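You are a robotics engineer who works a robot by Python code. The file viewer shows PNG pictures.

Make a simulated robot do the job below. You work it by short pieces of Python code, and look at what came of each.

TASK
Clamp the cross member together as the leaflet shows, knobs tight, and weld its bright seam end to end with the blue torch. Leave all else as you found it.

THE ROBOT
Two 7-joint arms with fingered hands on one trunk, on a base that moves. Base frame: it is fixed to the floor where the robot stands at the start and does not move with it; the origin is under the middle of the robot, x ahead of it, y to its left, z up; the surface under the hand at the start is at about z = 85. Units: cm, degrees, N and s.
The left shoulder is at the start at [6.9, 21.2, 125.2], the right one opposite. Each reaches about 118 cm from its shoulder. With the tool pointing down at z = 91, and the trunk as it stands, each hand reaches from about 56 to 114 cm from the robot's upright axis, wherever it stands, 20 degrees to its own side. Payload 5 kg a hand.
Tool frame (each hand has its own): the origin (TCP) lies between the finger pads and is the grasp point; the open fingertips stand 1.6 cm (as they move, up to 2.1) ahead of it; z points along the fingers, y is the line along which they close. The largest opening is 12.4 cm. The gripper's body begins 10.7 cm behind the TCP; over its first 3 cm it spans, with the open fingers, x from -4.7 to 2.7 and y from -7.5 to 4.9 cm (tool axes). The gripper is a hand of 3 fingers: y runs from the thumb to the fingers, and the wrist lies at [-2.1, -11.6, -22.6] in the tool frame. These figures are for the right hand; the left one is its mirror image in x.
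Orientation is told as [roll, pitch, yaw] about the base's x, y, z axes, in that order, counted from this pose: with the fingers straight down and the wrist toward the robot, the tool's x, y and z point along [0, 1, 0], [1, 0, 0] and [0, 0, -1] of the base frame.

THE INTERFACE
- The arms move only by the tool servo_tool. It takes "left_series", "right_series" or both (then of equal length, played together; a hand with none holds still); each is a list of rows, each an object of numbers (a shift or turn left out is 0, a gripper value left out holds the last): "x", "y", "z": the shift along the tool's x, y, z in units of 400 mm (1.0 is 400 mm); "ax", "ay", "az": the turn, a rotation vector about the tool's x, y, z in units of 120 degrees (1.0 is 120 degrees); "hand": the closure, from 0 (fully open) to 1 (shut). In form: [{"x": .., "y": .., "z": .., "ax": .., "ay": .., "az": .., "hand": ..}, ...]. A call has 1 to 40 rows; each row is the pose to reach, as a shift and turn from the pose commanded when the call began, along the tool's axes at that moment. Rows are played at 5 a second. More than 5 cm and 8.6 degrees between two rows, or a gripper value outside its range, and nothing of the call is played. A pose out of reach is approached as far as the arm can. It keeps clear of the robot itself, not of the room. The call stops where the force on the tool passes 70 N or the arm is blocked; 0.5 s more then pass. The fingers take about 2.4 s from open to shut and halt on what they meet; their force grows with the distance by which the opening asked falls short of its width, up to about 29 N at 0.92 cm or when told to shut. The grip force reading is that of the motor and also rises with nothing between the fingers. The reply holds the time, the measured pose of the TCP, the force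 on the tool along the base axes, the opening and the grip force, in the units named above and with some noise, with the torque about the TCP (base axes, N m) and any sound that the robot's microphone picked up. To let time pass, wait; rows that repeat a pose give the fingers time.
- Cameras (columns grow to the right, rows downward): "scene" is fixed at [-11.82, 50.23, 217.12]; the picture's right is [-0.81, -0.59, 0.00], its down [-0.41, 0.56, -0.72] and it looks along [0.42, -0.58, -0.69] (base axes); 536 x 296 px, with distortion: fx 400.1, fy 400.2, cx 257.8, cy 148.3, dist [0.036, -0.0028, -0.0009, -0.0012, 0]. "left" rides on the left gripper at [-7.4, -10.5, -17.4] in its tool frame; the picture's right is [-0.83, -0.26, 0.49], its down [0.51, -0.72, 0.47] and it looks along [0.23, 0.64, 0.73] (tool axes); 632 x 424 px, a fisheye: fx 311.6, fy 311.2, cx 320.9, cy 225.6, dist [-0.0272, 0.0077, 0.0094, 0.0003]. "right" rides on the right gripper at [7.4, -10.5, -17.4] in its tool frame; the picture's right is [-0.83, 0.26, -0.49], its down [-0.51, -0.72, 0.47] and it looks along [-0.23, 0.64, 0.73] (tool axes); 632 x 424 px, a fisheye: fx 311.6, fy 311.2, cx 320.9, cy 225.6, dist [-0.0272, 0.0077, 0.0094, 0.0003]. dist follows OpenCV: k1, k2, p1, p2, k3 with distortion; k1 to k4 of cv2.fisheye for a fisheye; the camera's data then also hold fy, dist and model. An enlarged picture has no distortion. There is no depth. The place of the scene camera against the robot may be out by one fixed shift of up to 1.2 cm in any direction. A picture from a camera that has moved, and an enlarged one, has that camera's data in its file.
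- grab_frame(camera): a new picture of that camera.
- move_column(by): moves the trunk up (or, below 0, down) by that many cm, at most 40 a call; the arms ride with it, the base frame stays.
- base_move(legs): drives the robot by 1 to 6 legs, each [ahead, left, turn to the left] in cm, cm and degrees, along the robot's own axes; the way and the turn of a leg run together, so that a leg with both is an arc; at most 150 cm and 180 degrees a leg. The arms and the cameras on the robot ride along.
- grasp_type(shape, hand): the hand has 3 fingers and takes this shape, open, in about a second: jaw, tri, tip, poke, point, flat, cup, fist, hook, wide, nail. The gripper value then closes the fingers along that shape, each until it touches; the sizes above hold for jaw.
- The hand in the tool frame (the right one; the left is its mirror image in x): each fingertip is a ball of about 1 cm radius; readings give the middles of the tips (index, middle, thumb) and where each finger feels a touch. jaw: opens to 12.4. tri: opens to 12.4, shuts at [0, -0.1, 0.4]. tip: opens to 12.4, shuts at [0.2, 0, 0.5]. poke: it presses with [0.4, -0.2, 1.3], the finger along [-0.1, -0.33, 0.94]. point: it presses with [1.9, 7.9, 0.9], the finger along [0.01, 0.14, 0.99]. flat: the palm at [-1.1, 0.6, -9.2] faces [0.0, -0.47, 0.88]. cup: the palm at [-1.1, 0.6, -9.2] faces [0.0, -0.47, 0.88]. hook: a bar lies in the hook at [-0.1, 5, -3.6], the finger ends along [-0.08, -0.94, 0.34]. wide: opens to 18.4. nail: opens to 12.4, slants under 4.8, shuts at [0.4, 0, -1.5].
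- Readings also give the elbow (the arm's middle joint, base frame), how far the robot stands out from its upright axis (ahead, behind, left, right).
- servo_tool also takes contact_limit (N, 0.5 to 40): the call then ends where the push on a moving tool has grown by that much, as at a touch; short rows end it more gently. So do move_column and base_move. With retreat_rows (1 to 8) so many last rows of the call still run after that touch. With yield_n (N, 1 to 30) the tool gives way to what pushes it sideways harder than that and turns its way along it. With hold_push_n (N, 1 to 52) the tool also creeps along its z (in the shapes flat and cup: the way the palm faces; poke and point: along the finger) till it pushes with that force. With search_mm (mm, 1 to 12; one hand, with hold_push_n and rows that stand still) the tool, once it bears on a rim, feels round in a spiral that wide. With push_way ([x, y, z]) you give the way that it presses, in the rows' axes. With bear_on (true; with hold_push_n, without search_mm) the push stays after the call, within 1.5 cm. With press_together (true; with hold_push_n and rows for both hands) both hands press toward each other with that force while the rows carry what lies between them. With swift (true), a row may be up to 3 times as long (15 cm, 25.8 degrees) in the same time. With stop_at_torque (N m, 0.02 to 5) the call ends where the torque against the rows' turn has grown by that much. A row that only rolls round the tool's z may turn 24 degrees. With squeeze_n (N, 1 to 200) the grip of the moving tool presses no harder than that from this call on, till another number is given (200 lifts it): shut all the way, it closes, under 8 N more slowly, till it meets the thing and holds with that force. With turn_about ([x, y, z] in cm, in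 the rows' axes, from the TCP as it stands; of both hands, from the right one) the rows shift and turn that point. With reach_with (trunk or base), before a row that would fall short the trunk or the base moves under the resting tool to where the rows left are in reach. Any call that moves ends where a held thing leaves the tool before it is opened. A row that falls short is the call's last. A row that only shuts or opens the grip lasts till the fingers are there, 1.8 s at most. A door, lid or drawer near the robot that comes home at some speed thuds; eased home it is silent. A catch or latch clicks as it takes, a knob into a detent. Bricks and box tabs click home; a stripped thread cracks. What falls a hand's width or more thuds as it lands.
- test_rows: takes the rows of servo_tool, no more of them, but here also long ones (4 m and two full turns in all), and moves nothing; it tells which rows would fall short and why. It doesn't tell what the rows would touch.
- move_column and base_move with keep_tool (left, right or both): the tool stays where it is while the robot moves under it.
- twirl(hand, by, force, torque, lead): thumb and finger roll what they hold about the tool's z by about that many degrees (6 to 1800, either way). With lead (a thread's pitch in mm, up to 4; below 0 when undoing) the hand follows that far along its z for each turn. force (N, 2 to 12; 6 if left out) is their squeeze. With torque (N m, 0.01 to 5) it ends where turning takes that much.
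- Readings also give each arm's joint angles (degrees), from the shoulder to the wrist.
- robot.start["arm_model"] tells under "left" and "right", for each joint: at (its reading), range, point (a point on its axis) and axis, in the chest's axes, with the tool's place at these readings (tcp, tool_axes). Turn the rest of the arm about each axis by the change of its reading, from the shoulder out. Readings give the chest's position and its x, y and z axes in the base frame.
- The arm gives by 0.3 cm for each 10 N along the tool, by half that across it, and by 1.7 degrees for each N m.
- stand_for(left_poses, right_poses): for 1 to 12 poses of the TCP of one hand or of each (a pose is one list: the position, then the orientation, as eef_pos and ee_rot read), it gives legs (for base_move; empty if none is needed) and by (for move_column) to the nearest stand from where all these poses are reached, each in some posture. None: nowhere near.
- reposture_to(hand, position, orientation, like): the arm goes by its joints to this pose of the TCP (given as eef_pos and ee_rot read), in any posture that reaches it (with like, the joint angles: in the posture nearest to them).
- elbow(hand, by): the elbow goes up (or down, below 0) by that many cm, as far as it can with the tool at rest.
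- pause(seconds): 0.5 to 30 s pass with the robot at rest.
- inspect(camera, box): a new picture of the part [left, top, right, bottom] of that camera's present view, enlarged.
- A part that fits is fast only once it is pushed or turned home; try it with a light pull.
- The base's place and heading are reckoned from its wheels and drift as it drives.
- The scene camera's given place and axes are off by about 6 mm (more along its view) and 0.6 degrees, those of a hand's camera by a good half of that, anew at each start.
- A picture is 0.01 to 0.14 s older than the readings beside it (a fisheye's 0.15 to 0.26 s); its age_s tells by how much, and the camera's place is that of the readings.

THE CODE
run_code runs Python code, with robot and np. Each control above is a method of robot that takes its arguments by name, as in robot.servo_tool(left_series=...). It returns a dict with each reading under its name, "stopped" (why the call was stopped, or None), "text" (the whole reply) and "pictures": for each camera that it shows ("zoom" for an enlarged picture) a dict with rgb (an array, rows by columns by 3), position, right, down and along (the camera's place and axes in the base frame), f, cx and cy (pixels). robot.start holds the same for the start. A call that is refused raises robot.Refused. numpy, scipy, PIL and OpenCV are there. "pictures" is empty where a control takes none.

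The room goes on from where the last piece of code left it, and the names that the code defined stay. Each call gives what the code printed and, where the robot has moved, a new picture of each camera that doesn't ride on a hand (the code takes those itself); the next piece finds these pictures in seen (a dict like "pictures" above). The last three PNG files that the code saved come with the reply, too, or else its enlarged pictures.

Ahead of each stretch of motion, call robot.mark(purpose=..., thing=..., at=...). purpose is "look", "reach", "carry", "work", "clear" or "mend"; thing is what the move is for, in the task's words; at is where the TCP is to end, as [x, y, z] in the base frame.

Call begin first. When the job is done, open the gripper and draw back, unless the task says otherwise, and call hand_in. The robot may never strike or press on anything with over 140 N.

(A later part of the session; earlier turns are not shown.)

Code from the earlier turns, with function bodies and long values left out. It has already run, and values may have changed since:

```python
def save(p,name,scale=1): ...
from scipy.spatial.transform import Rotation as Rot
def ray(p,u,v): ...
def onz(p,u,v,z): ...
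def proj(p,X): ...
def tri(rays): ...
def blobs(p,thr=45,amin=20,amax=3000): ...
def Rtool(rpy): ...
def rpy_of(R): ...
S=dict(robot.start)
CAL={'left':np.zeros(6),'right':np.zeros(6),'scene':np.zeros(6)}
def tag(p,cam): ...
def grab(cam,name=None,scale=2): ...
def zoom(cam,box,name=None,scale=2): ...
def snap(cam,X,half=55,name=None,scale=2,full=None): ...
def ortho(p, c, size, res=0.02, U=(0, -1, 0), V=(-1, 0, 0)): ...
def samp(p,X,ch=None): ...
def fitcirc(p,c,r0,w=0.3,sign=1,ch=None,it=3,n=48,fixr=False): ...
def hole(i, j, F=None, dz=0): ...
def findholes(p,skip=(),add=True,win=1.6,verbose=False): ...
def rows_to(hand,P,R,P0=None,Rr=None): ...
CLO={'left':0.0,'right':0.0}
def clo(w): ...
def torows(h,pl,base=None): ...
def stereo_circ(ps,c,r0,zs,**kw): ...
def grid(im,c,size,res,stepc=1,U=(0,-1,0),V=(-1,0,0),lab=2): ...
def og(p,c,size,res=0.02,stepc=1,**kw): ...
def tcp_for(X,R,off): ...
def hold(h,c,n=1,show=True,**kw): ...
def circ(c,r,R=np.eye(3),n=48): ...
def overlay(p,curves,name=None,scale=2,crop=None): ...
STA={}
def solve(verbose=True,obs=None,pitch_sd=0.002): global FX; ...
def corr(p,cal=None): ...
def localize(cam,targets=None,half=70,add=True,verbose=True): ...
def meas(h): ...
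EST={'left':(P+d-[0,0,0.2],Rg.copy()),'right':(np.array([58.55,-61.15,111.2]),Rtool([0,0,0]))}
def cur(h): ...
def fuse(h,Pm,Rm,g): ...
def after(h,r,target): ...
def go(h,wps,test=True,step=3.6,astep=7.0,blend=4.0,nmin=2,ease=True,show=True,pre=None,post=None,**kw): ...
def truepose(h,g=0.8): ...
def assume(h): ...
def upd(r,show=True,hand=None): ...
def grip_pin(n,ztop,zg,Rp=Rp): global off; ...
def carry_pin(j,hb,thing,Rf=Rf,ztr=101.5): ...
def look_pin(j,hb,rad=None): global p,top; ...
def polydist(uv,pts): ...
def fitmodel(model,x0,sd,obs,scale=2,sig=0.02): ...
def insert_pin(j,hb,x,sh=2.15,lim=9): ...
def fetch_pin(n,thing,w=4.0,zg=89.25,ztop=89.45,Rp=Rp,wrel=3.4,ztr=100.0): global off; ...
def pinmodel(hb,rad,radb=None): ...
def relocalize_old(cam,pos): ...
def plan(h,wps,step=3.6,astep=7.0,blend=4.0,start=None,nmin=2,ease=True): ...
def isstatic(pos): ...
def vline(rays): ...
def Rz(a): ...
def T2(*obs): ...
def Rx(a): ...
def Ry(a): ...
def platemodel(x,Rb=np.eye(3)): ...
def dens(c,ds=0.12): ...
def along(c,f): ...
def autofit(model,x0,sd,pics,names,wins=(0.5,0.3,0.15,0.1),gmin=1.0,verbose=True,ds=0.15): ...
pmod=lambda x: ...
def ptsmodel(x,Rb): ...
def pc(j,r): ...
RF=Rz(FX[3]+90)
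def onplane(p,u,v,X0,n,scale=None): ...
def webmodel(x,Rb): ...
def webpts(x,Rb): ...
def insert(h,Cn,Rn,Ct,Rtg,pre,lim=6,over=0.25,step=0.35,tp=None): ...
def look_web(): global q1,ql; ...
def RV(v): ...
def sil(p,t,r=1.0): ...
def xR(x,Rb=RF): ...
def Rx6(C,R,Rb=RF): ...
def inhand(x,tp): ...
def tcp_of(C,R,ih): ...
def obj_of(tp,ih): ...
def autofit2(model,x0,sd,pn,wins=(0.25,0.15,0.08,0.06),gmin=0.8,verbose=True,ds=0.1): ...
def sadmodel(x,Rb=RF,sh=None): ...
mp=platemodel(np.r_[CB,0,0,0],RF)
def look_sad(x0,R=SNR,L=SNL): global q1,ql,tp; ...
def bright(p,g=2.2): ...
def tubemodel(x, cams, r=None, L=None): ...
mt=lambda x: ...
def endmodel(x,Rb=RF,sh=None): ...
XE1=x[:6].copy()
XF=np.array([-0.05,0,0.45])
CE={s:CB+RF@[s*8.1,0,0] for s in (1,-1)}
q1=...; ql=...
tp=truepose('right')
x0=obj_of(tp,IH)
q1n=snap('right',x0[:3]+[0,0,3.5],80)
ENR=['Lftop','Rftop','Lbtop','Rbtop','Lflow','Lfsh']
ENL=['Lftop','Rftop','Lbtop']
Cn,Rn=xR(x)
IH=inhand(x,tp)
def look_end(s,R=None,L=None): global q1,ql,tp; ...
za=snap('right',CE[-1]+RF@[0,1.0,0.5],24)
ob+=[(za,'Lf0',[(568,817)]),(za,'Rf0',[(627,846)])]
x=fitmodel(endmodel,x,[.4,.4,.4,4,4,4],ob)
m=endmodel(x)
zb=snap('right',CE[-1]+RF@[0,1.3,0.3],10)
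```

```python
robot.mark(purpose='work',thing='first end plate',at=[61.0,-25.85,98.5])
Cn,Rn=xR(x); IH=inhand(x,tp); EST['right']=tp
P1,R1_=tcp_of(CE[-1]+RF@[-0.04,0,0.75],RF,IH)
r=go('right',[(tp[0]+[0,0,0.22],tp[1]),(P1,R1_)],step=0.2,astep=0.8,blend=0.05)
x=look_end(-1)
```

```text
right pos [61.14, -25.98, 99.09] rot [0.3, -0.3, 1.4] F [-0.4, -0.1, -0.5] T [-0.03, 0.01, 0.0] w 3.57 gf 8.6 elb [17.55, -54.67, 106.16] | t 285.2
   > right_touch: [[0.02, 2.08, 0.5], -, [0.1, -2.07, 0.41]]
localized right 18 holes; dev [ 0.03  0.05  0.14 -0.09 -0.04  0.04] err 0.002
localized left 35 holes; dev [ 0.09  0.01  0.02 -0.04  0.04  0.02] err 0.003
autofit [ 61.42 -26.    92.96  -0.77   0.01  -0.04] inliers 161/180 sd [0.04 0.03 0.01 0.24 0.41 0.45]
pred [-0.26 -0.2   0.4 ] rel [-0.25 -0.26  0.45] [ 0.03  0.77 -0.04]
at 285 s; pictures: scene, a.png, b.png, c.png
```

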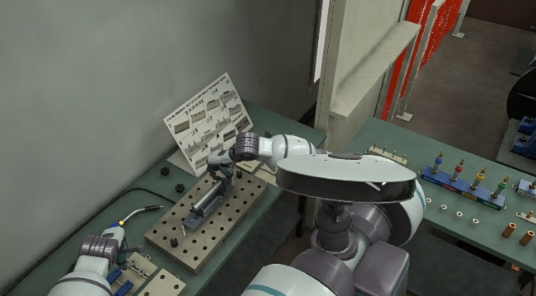

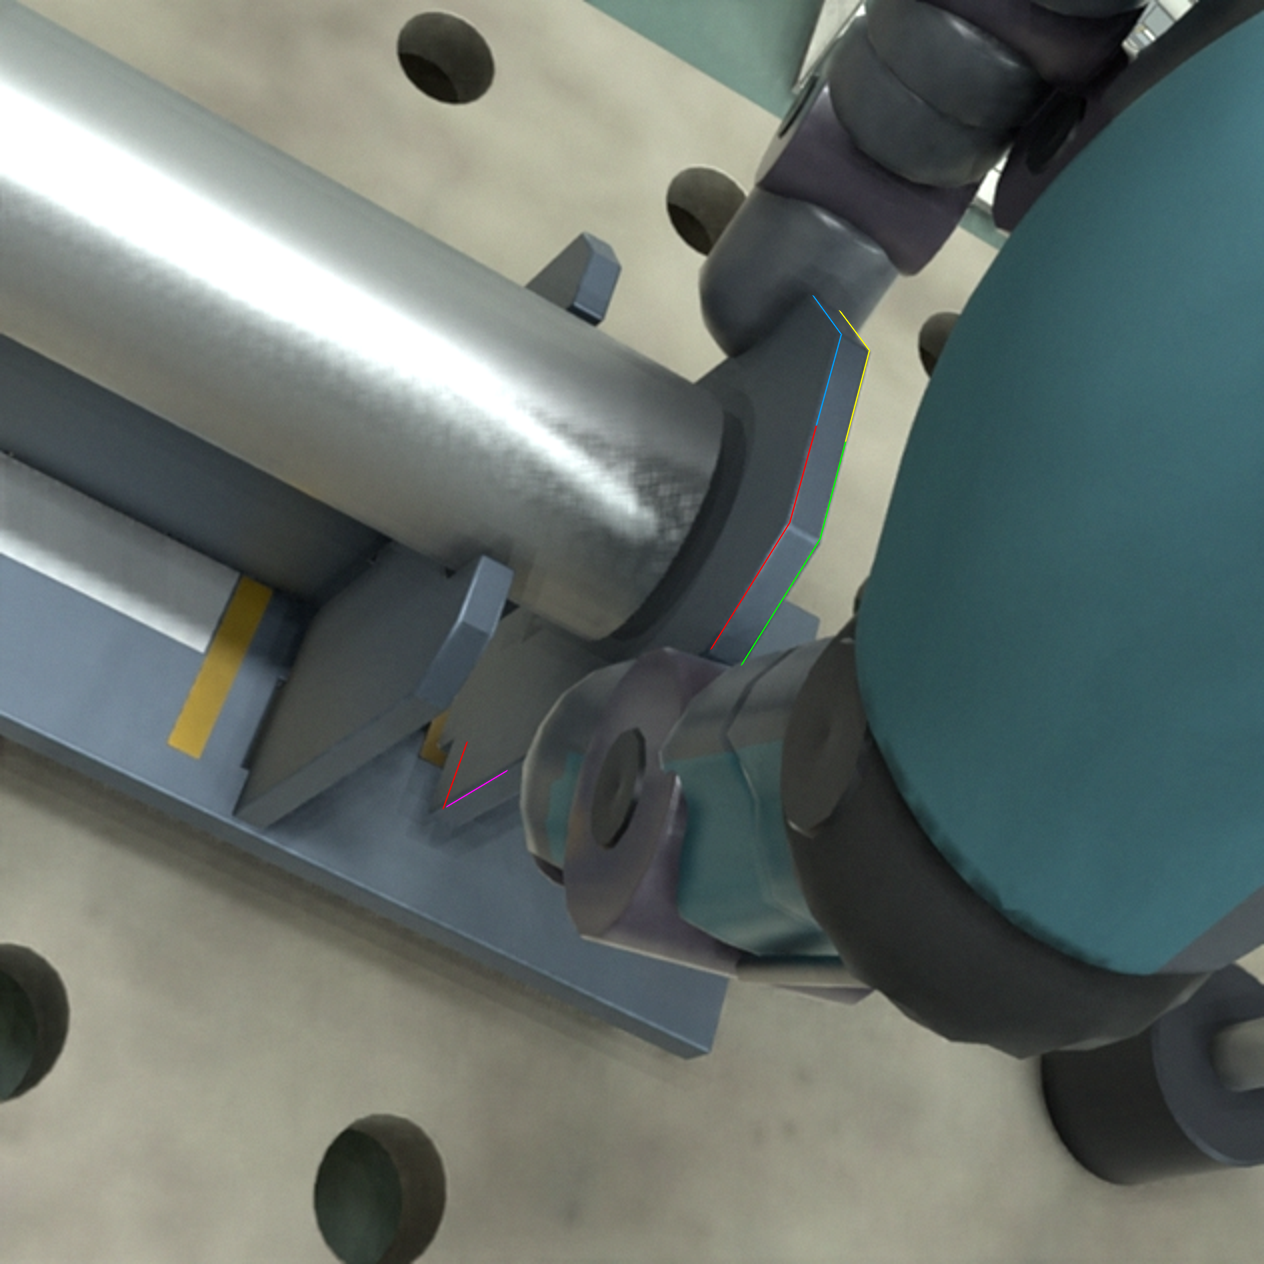

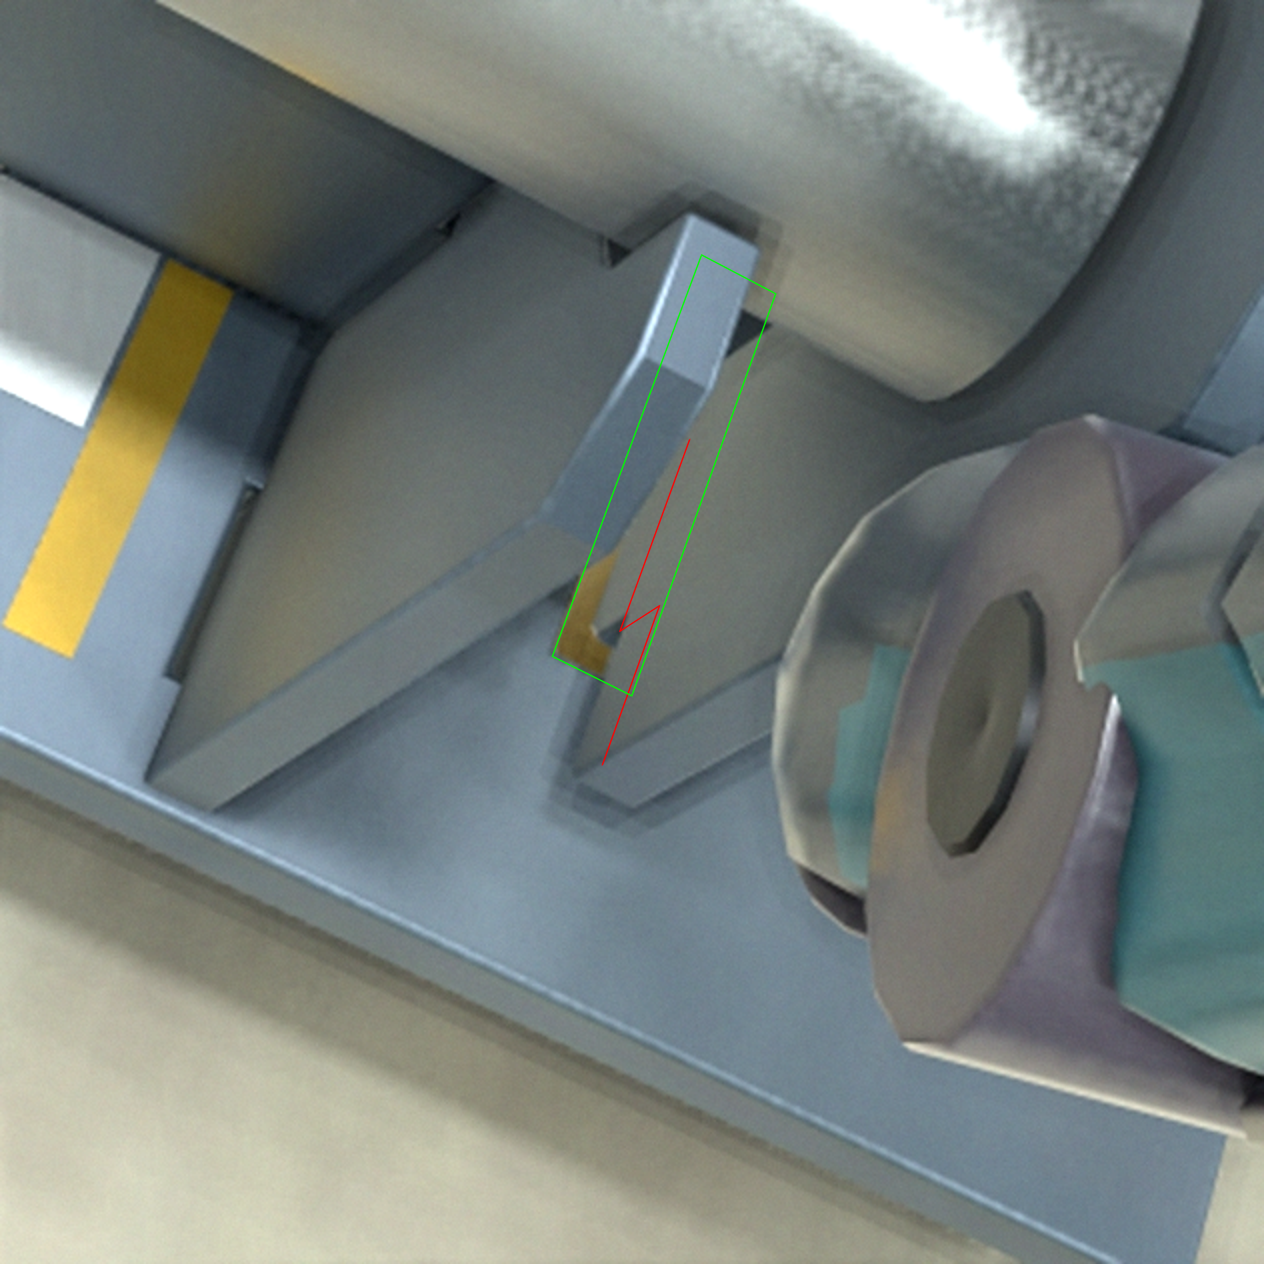

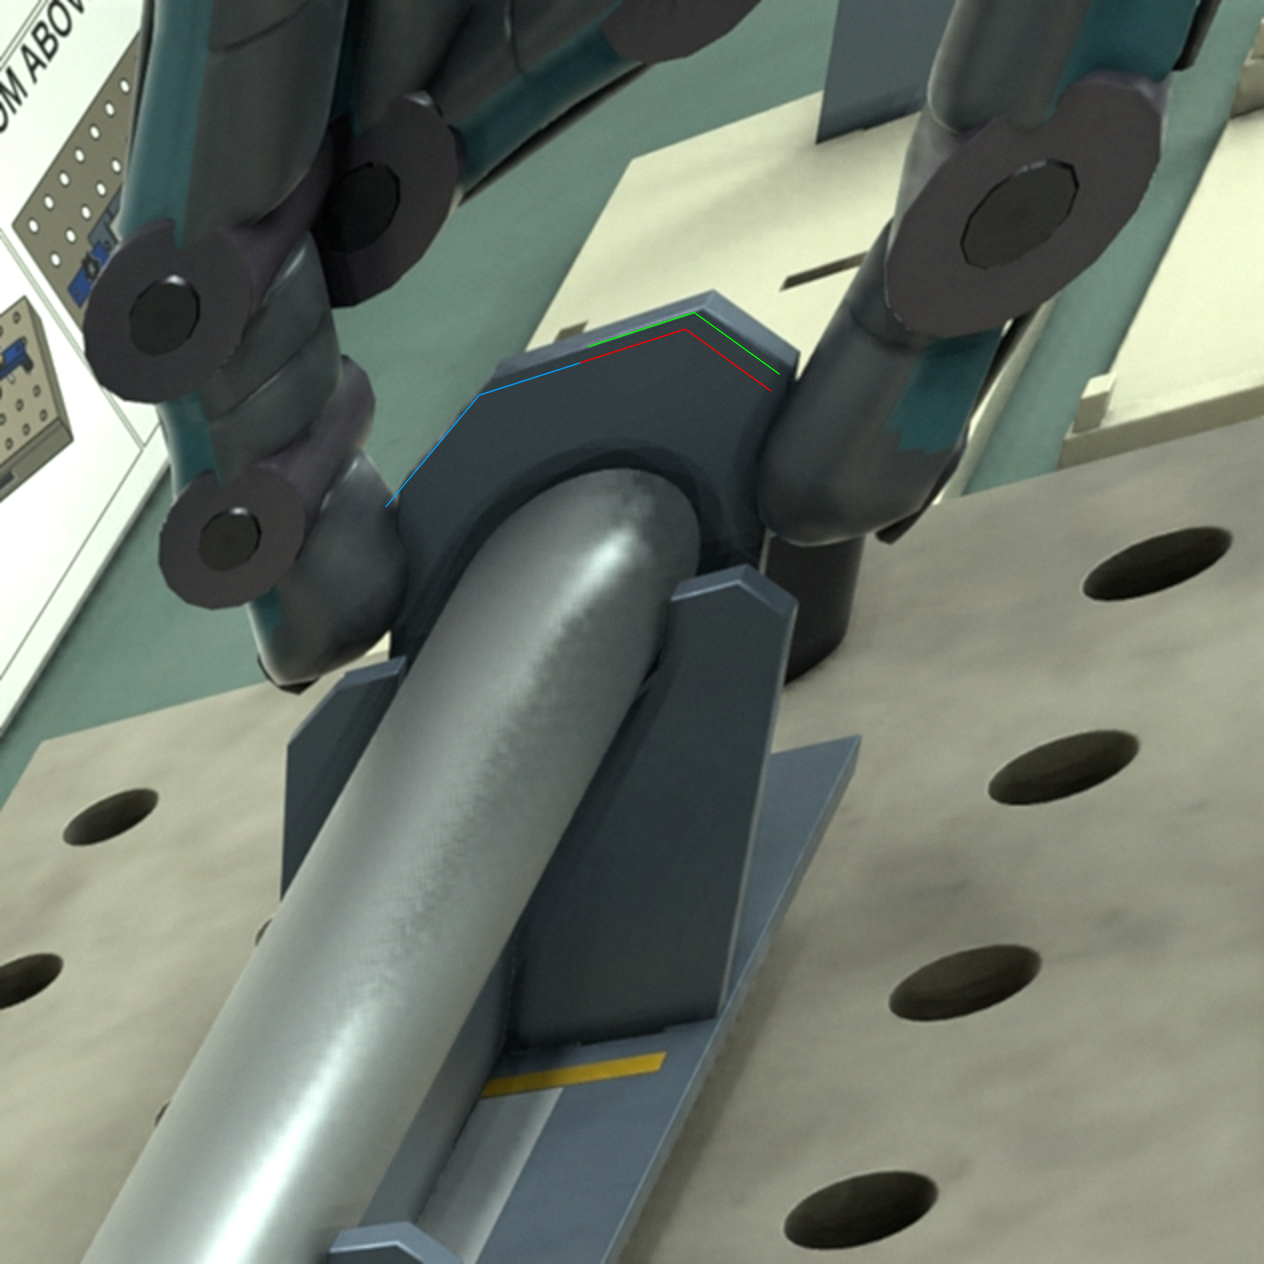

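```python
za=snap('right',CE[-1]+RF@[0,1.0,0.5],24)
ob=[(q1,n,[p]) for n,p in dict(Lf2=(790,522),Rf2=(821,540),Lb2=(841,335),Rb2=(870,351)).items()]
ob+=[(ql,n,[p]) for n,p in dict(Lf2=(704,307),Rf2=(714,291),Lf1=(790,370),Rf1=(799,354),Lb2=(493,374),Lb1=(398,491)).items()]
ob+=[(za,'Lf0',[(574,776)]),(za,'Rf0',[(633,806)])]
x=fitmodel(endmodel,x,[.4,.4,.4,4,4,4],ob); m=endmodel(x)
print('rel',(x[:3]-CE[-1])@RF,x[3:]@RF, 'in hand',inhand(x,tp)[0],IH[0])
overlay(bright(za,2.5),[m['Lffoot'],mp['endm']],'b.png');
```

```text
fit [ 61.22 -25.81  93.17  -0.03   0.18   0.19] +- [0.01 0.02 0.01 0.15 0.11 0.28] res [0.05, 0.03, 0.01, 0.02, 0.02, 0.05, 0.01, 0.02, 0.03, 0.03, 0.01, 0.01]
rel [-0.06 -0.06  0.66] [0.18 0.03 0.19] in hand [ 0.13 -0.03  5.8 ] [-0.06  0.11  6.06]
at 285 s; pictures: b.png
```

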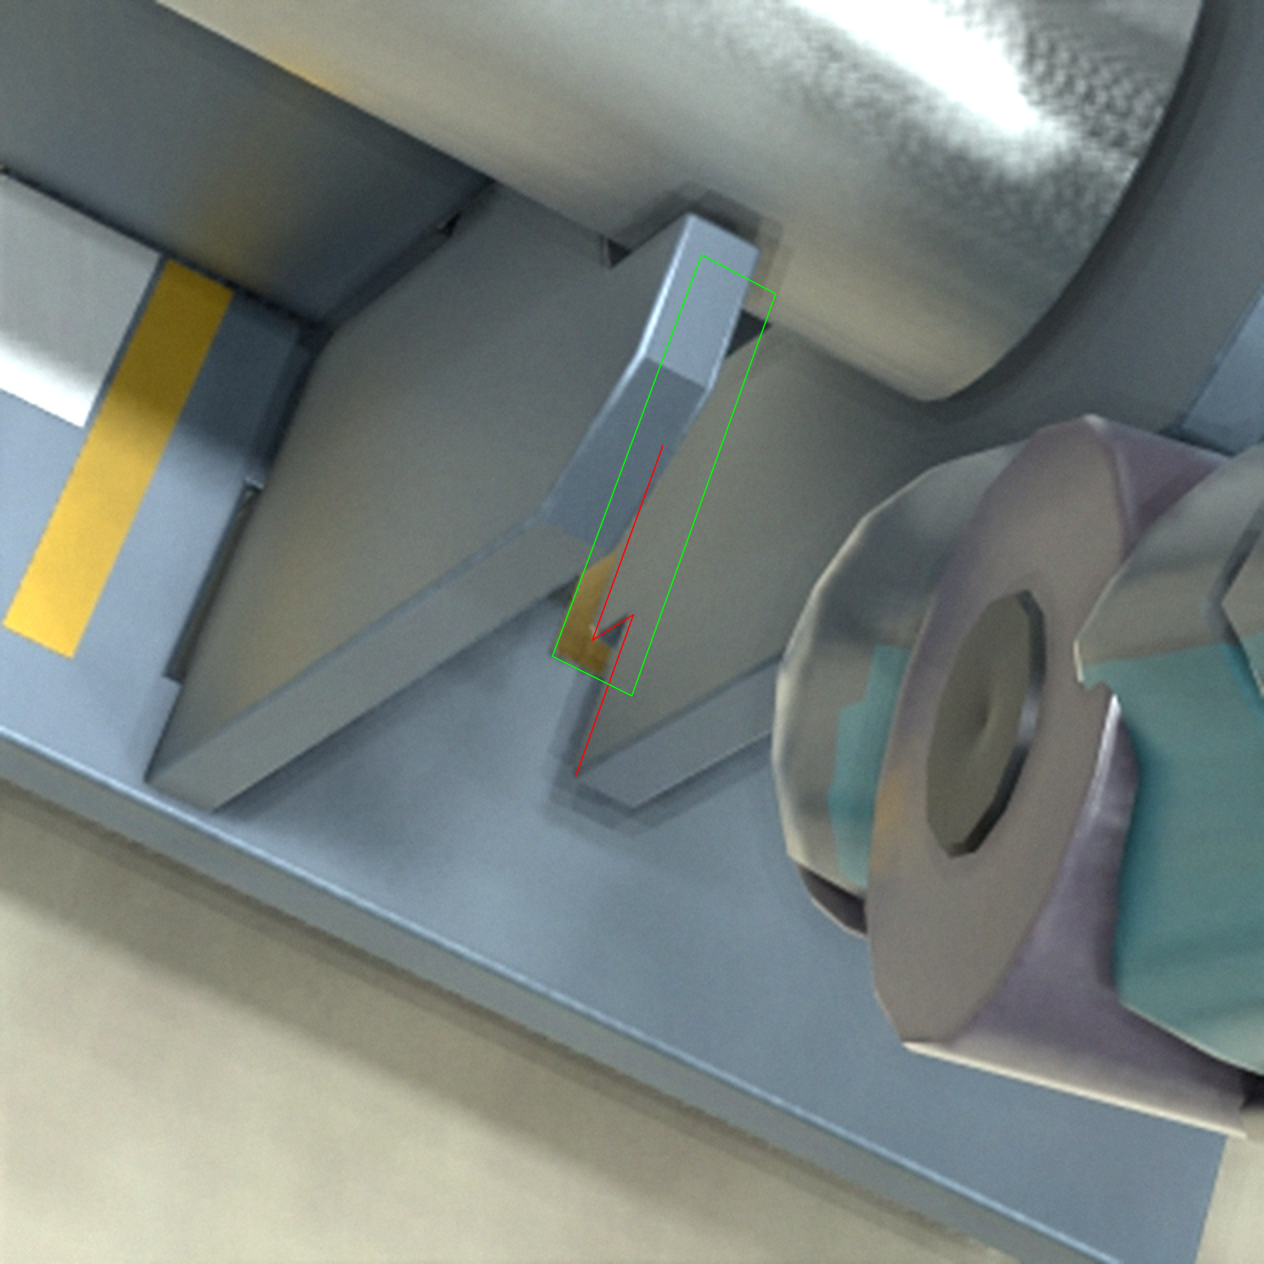

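```python
Cn,Rn=xR(x); IH=inhand(x,tp); EST['right']=tp
r=go('right',[(tp[0]+[0.02,0.01,-1.05],tp[1])],step=0.15,ease=False,contact_limit=6)
localize('right',add=False); localize('left',add=False); tp=truepose('right')
m=endmodel(np.r_[CE[-1],0,0,0])
za=snap('right',CE[-1]+RF@[0,1.0,0.5],24); ql=snap('left',CE[-1]+[0,0,5],30)
overlay(bright(za,2.5),[m['Lffoot'],mp['endm']],'a.png'); overlay(bright(ql,1.7),[m[k] for k in ENL],'b.png');
```

```text
right pos [61.23, -25.89, 98.2] rot [0.7, -0.1, 1.4] F [-0.6, 0.0, 3.5] T [0.04, 0.02, -0.04] w 3.65 gf 8.3 elb [17.0, -55.01, 106.04] | t 287.3
   > right_touch: [[0.06, 2.19, 0.59], -, [0.09, -2.12, 0.36]]
localized right 16 holes; dev [ 0.02  0.01  0.06 -0.13 -0.24 -0.06] err 0.002
localized left 35 holes; dev [ 0.08  0.01  0.   -0.06  0.05  0.02] err 0.003
at 287 s; pictures: scene, a.png, b.png
```

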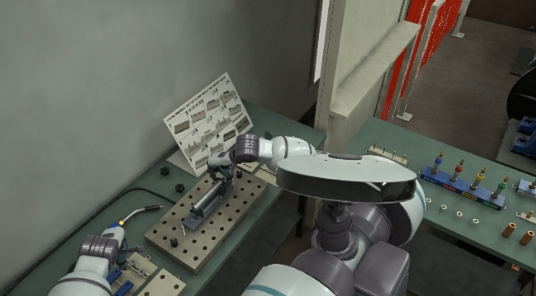

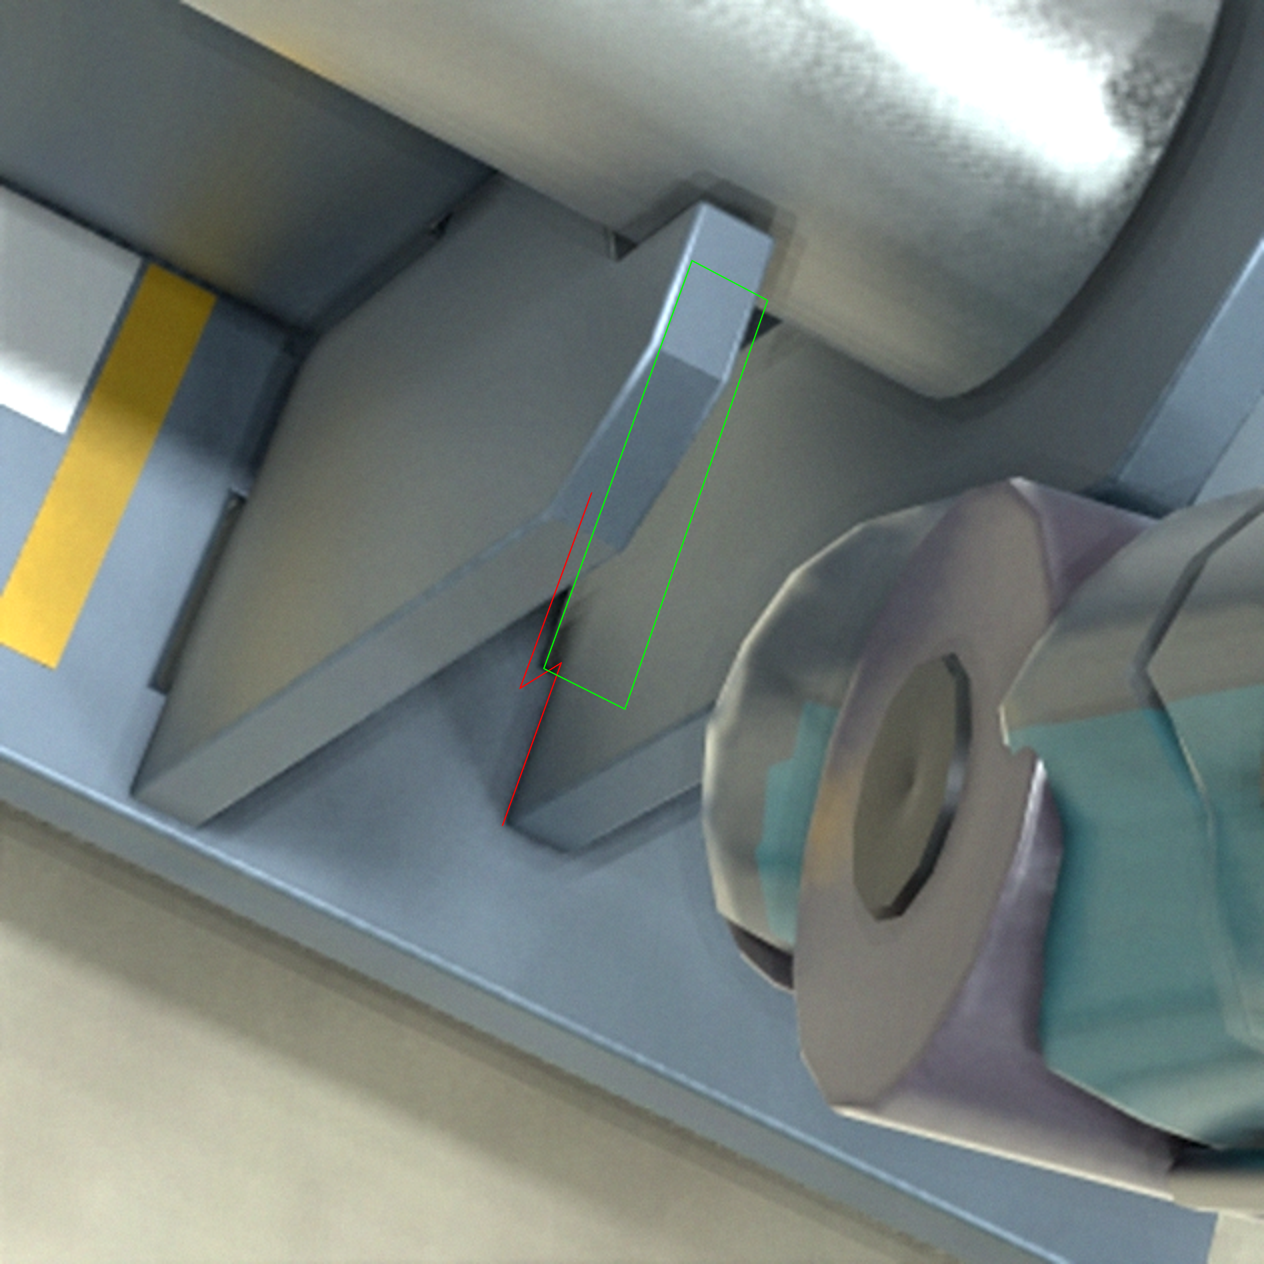

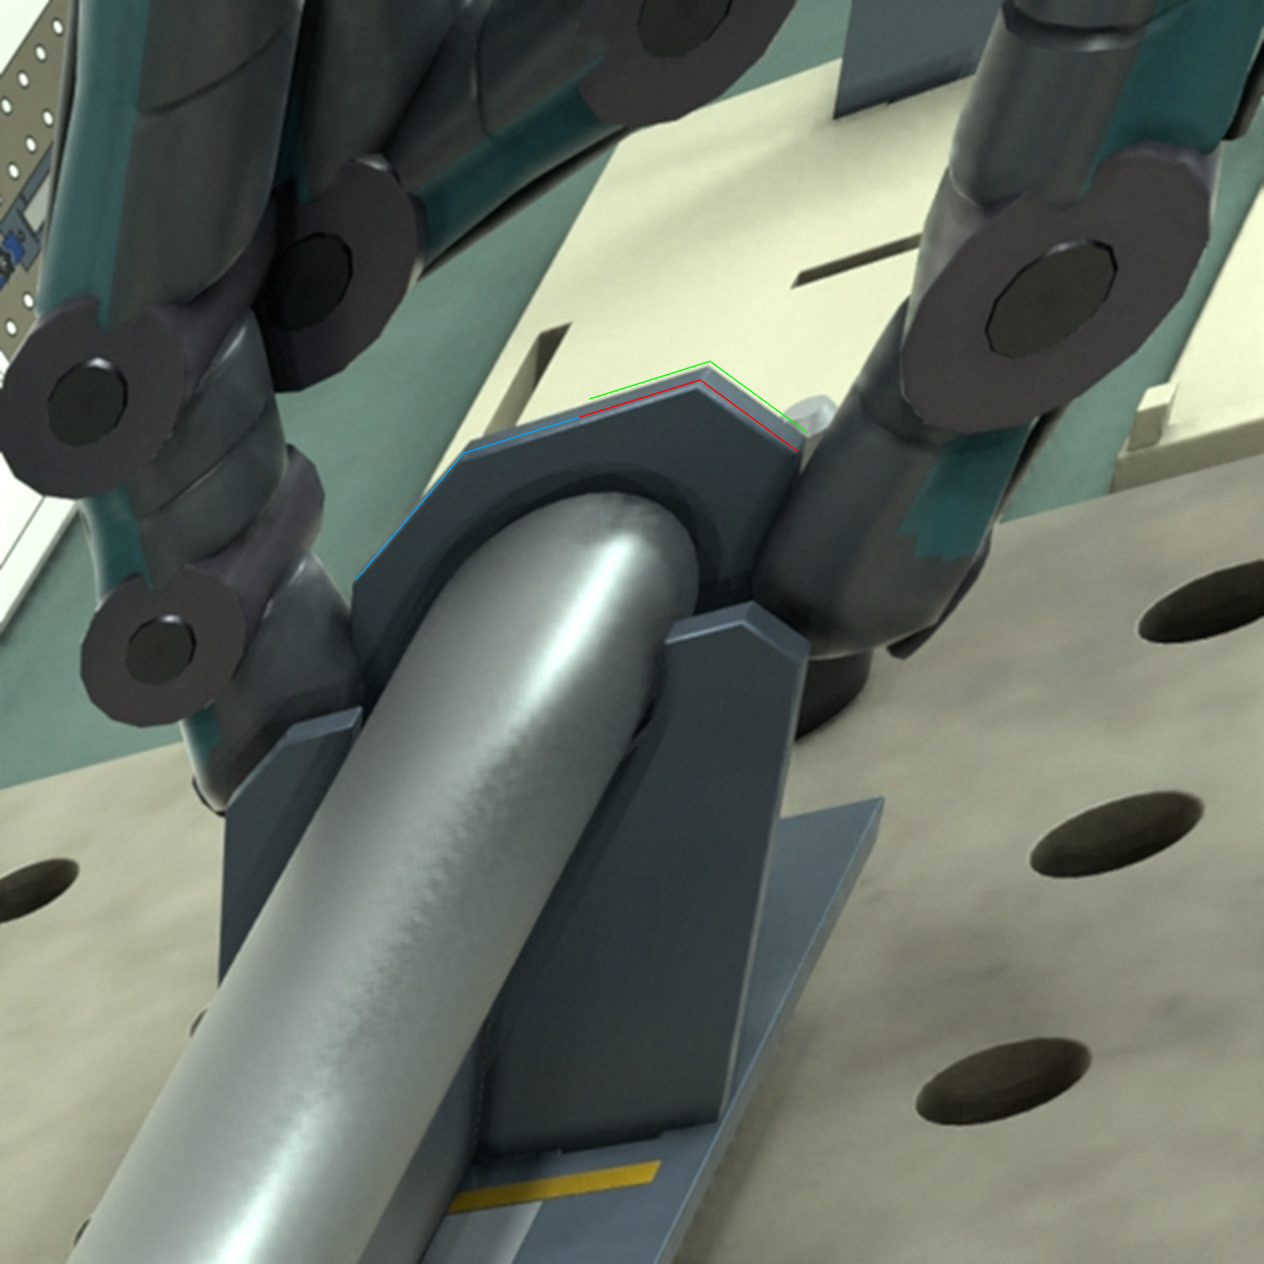

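```python
EST['right']=(tp[0]-[0,0,0.1],tp[1]); R=tp[1]
robot.mark(purpose='clear',thing='first end plate',at=[61.3,-28,100])
r=go('right',[(tp[0]+[0,-0.8,1.4],R,clo(6.4))],pre=[clo(5.7)]*2,step=1.6,ease=False)
XE2=XE1.copy(); XE2[:3]+=RF@[-5.8,0,0]
Rg=Rtool([0,0,1.6]); Pg=tcp_for(XE2[:3]+[0,0,5.45],Rg,XF)+[0.1,0,0]
robot.mark(purpose='reach',thing='second end plate',at=list(map(float,Pg)))
r=go('right',[([62.3,-38,100.3],Rg,clo(6.6)),(Pg+[0,1,6.0],Rg,clo(6.6)),(Pg+[0,0,2.2],Rg,clo(6.2)),(Pg,Rg,clo(5.7))],step=3.2,blend=3)
if localize('right',add=False) is None: assume('right')
tp=truepose('right'); q1=snap('right',XE2[:3]+[0,0,4.5],85)
ENG=['Lbside','Lftop','Rftop','Lbtop','Rbtop','Lflow','Rflow']
x=autofit2(endmodel,XE2,[.3,.3,.03,0.3,0.3,2],[(q1,ENG)],wins=(0.25,0.12,0.08,0.06)); m=endmodel(x); overlay(q1,[m[k] for k in ENG],'a.png')
ih=inhand(x,tp); print('pinch point in tool',ih[0]+ih[1]@[0,0,5.45], rpy_of(tp[1])[2]-1.43-x[5],S['right_fingertips'])
```

```text
right pos [61.19, -26.77, 99.62] rot [0.9, 0.0, 1.3] F [0.4, 0.3, 0.1] T [-0.02, -0.02, 0.0] w 6.24 gf 0.0 elb [17.3, -55.3, 106.86] | t 290.7
right pos [65.25, -64.83, 91.98] rot [0.2, -0.2, 1.9] F [-1.0, 0.1, 0.5] T [-0.01, -0.02, -0.01] w 5.65 gf 0.1 elb [9.22, -63.18, 114.77] | t 294.5
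too few holes 3
autofit [ 64.75 -64.6   86.12  -0.14   0.02  -0.34] inliers 166/169 sd [0.04 0.03 0.03 0.18 0.26 0.21]
pinch point in tool [ 0.19 -0.45  0.44] 0.5977922230068864 [[-0.03, 3.76, 0.51], [-1.4, -0.51, -5.67], [-0.01, -3.87, 0.41]]
at 294 s; pictures: scene, a.png
```

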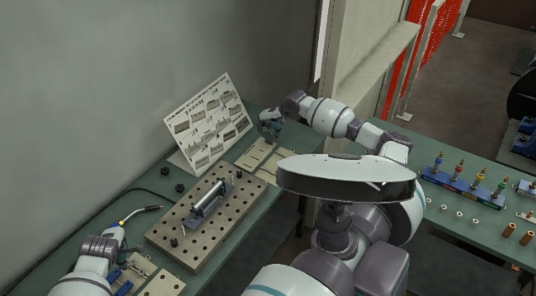

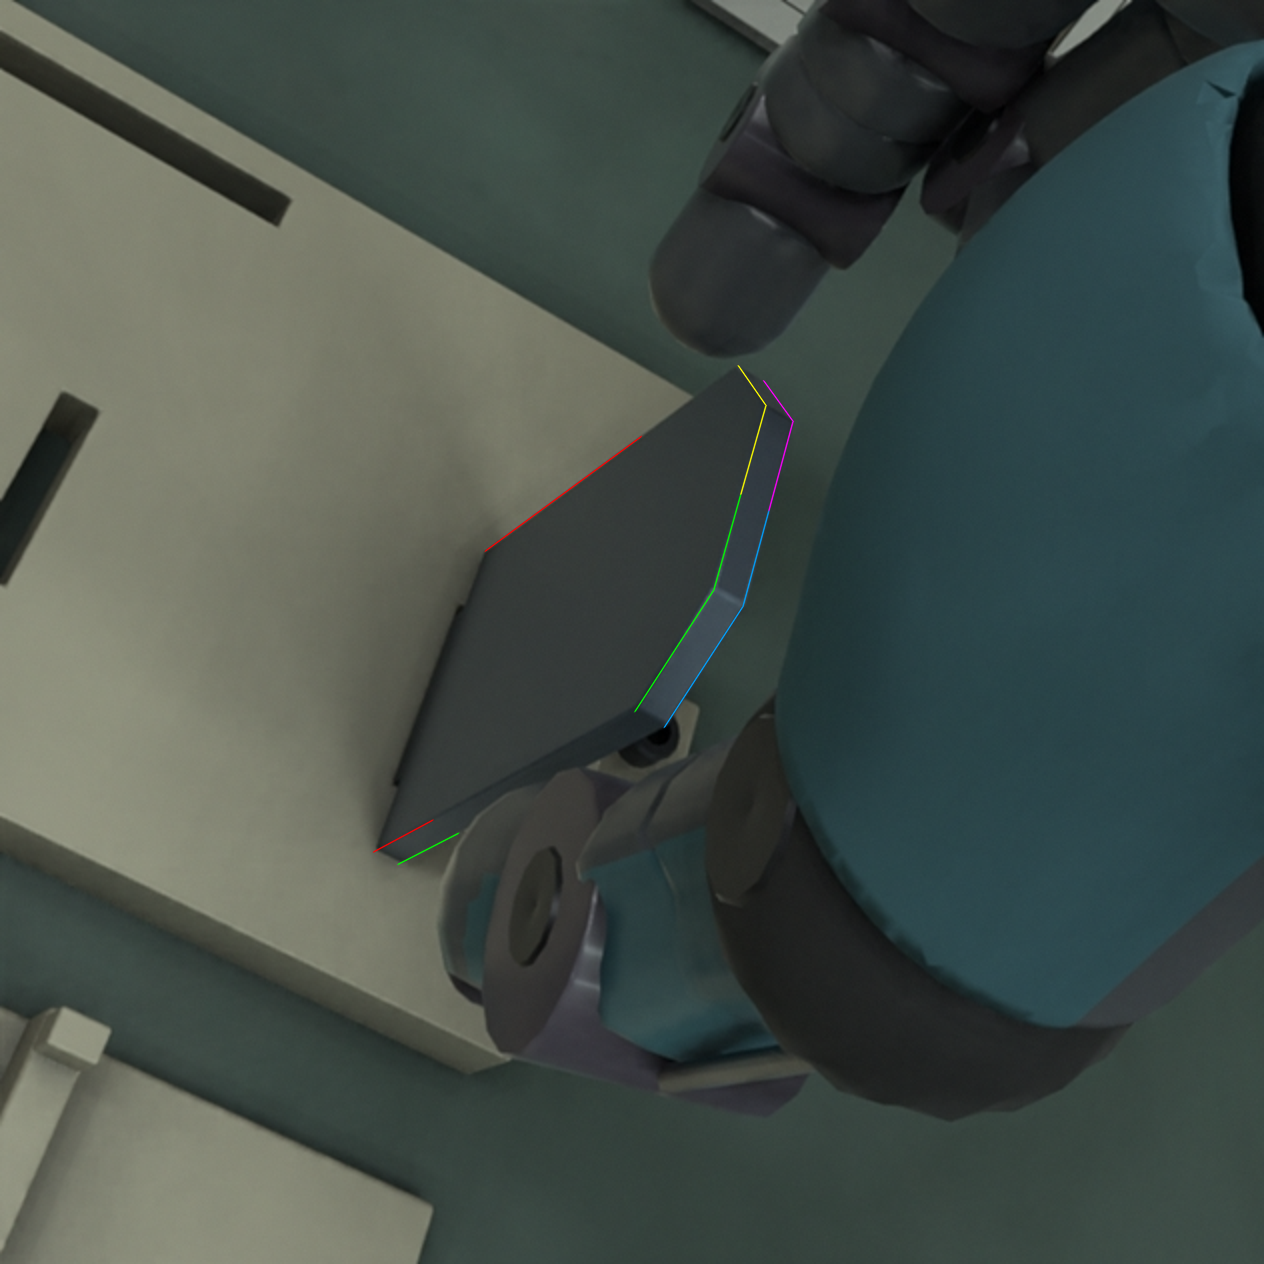

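```python
for k in range(3):
    rr=robot.grab_frame(camera='right'); p=rr['pictures']['right']
    print(rr.get('right_eef_pos'),rr.get('right_ee_rot'),p['position'],p['along'])
print(meas('right')[0], rr['text'])
P,R=meas('right'); print(R.T@(np.array(p['position'])-P))
```

```text
None None [ 54.27 -57.71 109.21] [ 0.65 -0.21 -0.73]
None None [ 54.27 -57.71 109.21] [ 0.65 -0.21 -0.73]
None None [ 54.27 -57.71 109.21] [ 0.65 -0.21 -0.73]
[ 65.25 -64.83  91.98] taken
[  7.54 -10.68 -17.24]
at 294 s; pictures: none, as the robot has not moved
```

```python
M0={'right':np.array([7.4,-10.5,-17.4]),'left':np.array([-7.4,-10.5,-17.4])}
ms={'right':{},'left':{}}
def scan(o,d=0):
    if isinstance(o,dict) and 'raw' in o and o.get('cam') in ms: ms[o['cam']][tuple(o['raw'][0])]=o['Rt'].T@(o['raw'][0]-o['Pt'])
    elif isinstance(o,(list,tuple)) and d<3 and len(o)<3000:
        for e in o: scan(e,d+1)
for k,v in list(globals().items()):
    if not k.startswith('_'): scan(v)
for h in ms: a=np.array(list(ms[h].values())); print(h,len(a),np.median(a,0),a.std(0))
def truepose(h):
    f=grab(h); P,R=meas(h); d=STA.get((h,tuple(f['raw'][0])),np.zeros(6))
    R2=R@Rot.from_rotvec(np.radians(d[3:])).as_matrix(); return f['position']-R2@(M0[h]+CAL[h][:3]),R2
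def assume(h,pose=None):
    f=grab(h); key=(h,tuple(f['raw'][0])); P,R=meas(h); Pe,Re=pose or cur(h)
    STA[key]=np.r_[R.T@(Pe+Re@(M0[h]+CAL[h][:3])-f['raw'][0])-CAL[h][:3],np.degrees(Rot.from_matrix(R.T@Re).as_rotvec())]
assume('right',((cur('right')[0]+meas('right')[0])/2,meas('right')[1])); tp=truepose('right'); print(tp[0])
q1=snap('right',XE2[:3]+[0,0,4.5],85)
x=autofit2(endmodel,XE2+[-0.15,0,0,0,0,0],[.3,.3,.05,0.3,0.3,2],[(q1,ENG)],wins=(0.25,0.12,0.08,0.06))
ih=inhand(x,tp); print('pinch point in tool',ih[0]+ih[1]@[0,0,5.45], rpy_of(tp[1])[2]-1.43-x[5])
```

```text
right 17 [  7.39 -10.49 -17.4 ] [0.09 0.11 0.11]
left 9 [ -7.32 -10.6  -17.47] [0.08 0.08 0.09]
[ 65.22 -64.8   91.99]
autofit [ 65.06 -64.83  86.13  -0.06   0.02   0.22] inliers 165/171 sd [0.04 0.03 0.05 0.18 0.26 0.23]
pinch point in tool [-0.02 -0.16  0.42] 0.2531628652479885
at 294 s; pictures: 1106_zoom.png
```

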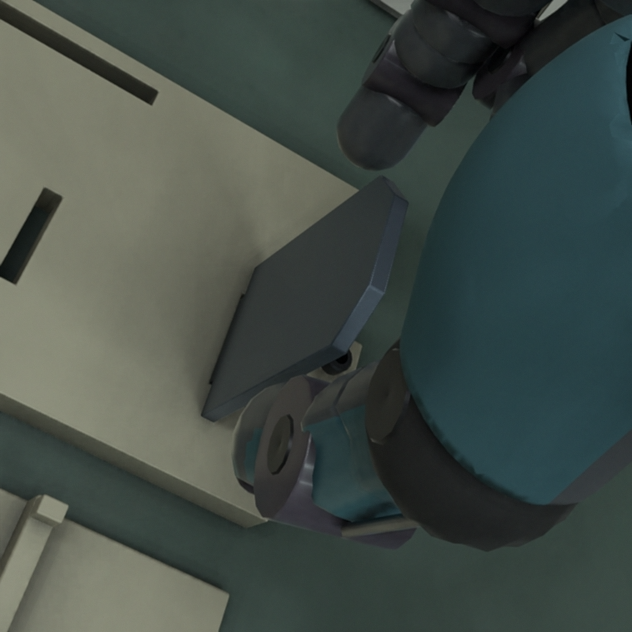

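```python
EST['right']=tp
rows=[{'hand':clo(5.0)}]+[{'hand':1.0}]*4
r=upd(robot.servo_tool(right_series=rows,squeeze_n=8),hand='right'); CLO['right']=1.0
assume('right',tp); tp=truepose('right'); q1=snap('right',XE2[:3]+[0,0,4.5],85)
x=autofit2(endmodel,x,[.3,.3,.03,1,1,1],[(q1,ENG)],wins=(0.12,0.08,0.06)); IH=inhand(x,tp); print('in hand',IH[0])
if r['stopped'] is None and 3.4<S['right_gripper_width']<4.1:
    EST['right']=tp; Pt,Rt=tp
    Ph,Rh=tcp_of(CE[1]+RF@[0.2,0,1.1],RF,IH); print(Ph,rpy_of(Rh))
    robot.mark(purpose='carry',thing='second end plate',at=list(map(float,Ph+[0,-0.2,-1.1])))
    r=go('right',[(Pt+[0,0,1.3],Rt)],step=0.6,ease=False)
    if r['stopped'] is None and S['right_gripper_width']>3.4:
        r=go('right',[([Pt[0],Pt[1],99],Rt),([62.5,-38,107.6],Rh),([Ph[0],Ph[1]+1.6,108.2],Rh),(Ph+[0,1.0,4.5],Rh),(Ph+[0,0.2,1.5],Rh),(Ph,Rh)],step=2.9,blend=2.2)
        ENR2=['Lbside','Lftop','Rftop','Lbtop','Rbtop','Lflow','Lffoot','Lbfoot']; ENL2=['Lbside','Rfside','Lftop','Rftop','Lbtop','Lffoot','Lbfoot']
        def look_end2():
            global q1,ql,tp
            localize('right',add=False); localize('left',add=False); tp=truepose('right'); x0=obj_of(tp,IH)
            q1=snap('right',x0[:3]+[0,0,3.0],80); ql=snap('left',x0[:3]+[0,0,3],48)
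            x=autofit2(endmodel,x0,[.3,.3,.3,3,3,2],[(q1,ENR2),(ql,ENL2)],wins=(0.25,0.15,0.08,0.06)); m=endmodel(x)
            print('pred',(x0[:3]-CE[1])@RF,'rel',(x[:3]-CE[1])@RF,x[3:]@RF)
            overlay(bright(q1,1.7),[m[k] for k in ENR2]+[mp['endp']],'a.png'); overlay(bright(ql,1.7),[m[k] for k in ENL2]+[mp['endp']],'b.png'); return x
        x=look_end2()
```

```text
right pos [65.26, -64.82, 92.01] rot [0.2, -0.2, 1.9] F [-0.15, 0.08, 0.02] T [-0.02, -0.01, 0.0] w 3.82 gf 7.4 elb [9.22, -63.18, 114.77] | t 296.8
   > right_touch: [[0.15, 2.01, 0.54], -, [0.0, -2.23, 0.28]]
autofit [ 65.17 -64.89  86.13  -0.19   0.37   0.32] inliers 162/169 sd [0.07 0.04 0.03 0.36 0.64 0.27]
in hand [-0.11 -0.08  5.86]
[60.76 -9.28 99.47] [ 0.38 -0.57  1.58]
right pos [65.04, -64.7, 93.18] rot [0.1, -0.2, 1.9] F [0.3, -0.4, -1.2] T [0.0, 0.0, -0.01] w 3.73 gf 8.0 elb [9.36, -63.61, 115.57] | t 297.9
   > right_touch: [[0.14, 2.01, 0.54], -, [-0.03, -2.29, 0.44]]
right pos [60.82, -9.13, 99.5] rot [0.2, -0.4, 1.3] F [0.3, -0.2, -1.2] T [0.02, -0.02, 0.01] w 3.83 gf 8.7 elb [26.92, -44.98, 103.15] | t 303.8
   > right_touch: [[0.1, 2.04, 0.48], -, [0.0, -2.22, 0.32]]
localized right 9 holes; dev [ 0.02  0.06 -0.13 -0.13 -0.06 -0.06] err 0.002
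localized left 30 holes; dev [ 0.1  -0.   -0.   -0.06  0.04  0.01] err 0.003
autofit [60.87 -9.04 93.62  1.43  0.61 -0.59] inliers 325/397 sd [0.01 0.01 0.01 0.08 0.13 0.16]
pred [ 0.36 -0.24  1.19] rel [ 0.51 -0.14  1.11] [ 0.57 -1.45 -0.59]
at 304 s; pictures: scene, a.png, b.png
```

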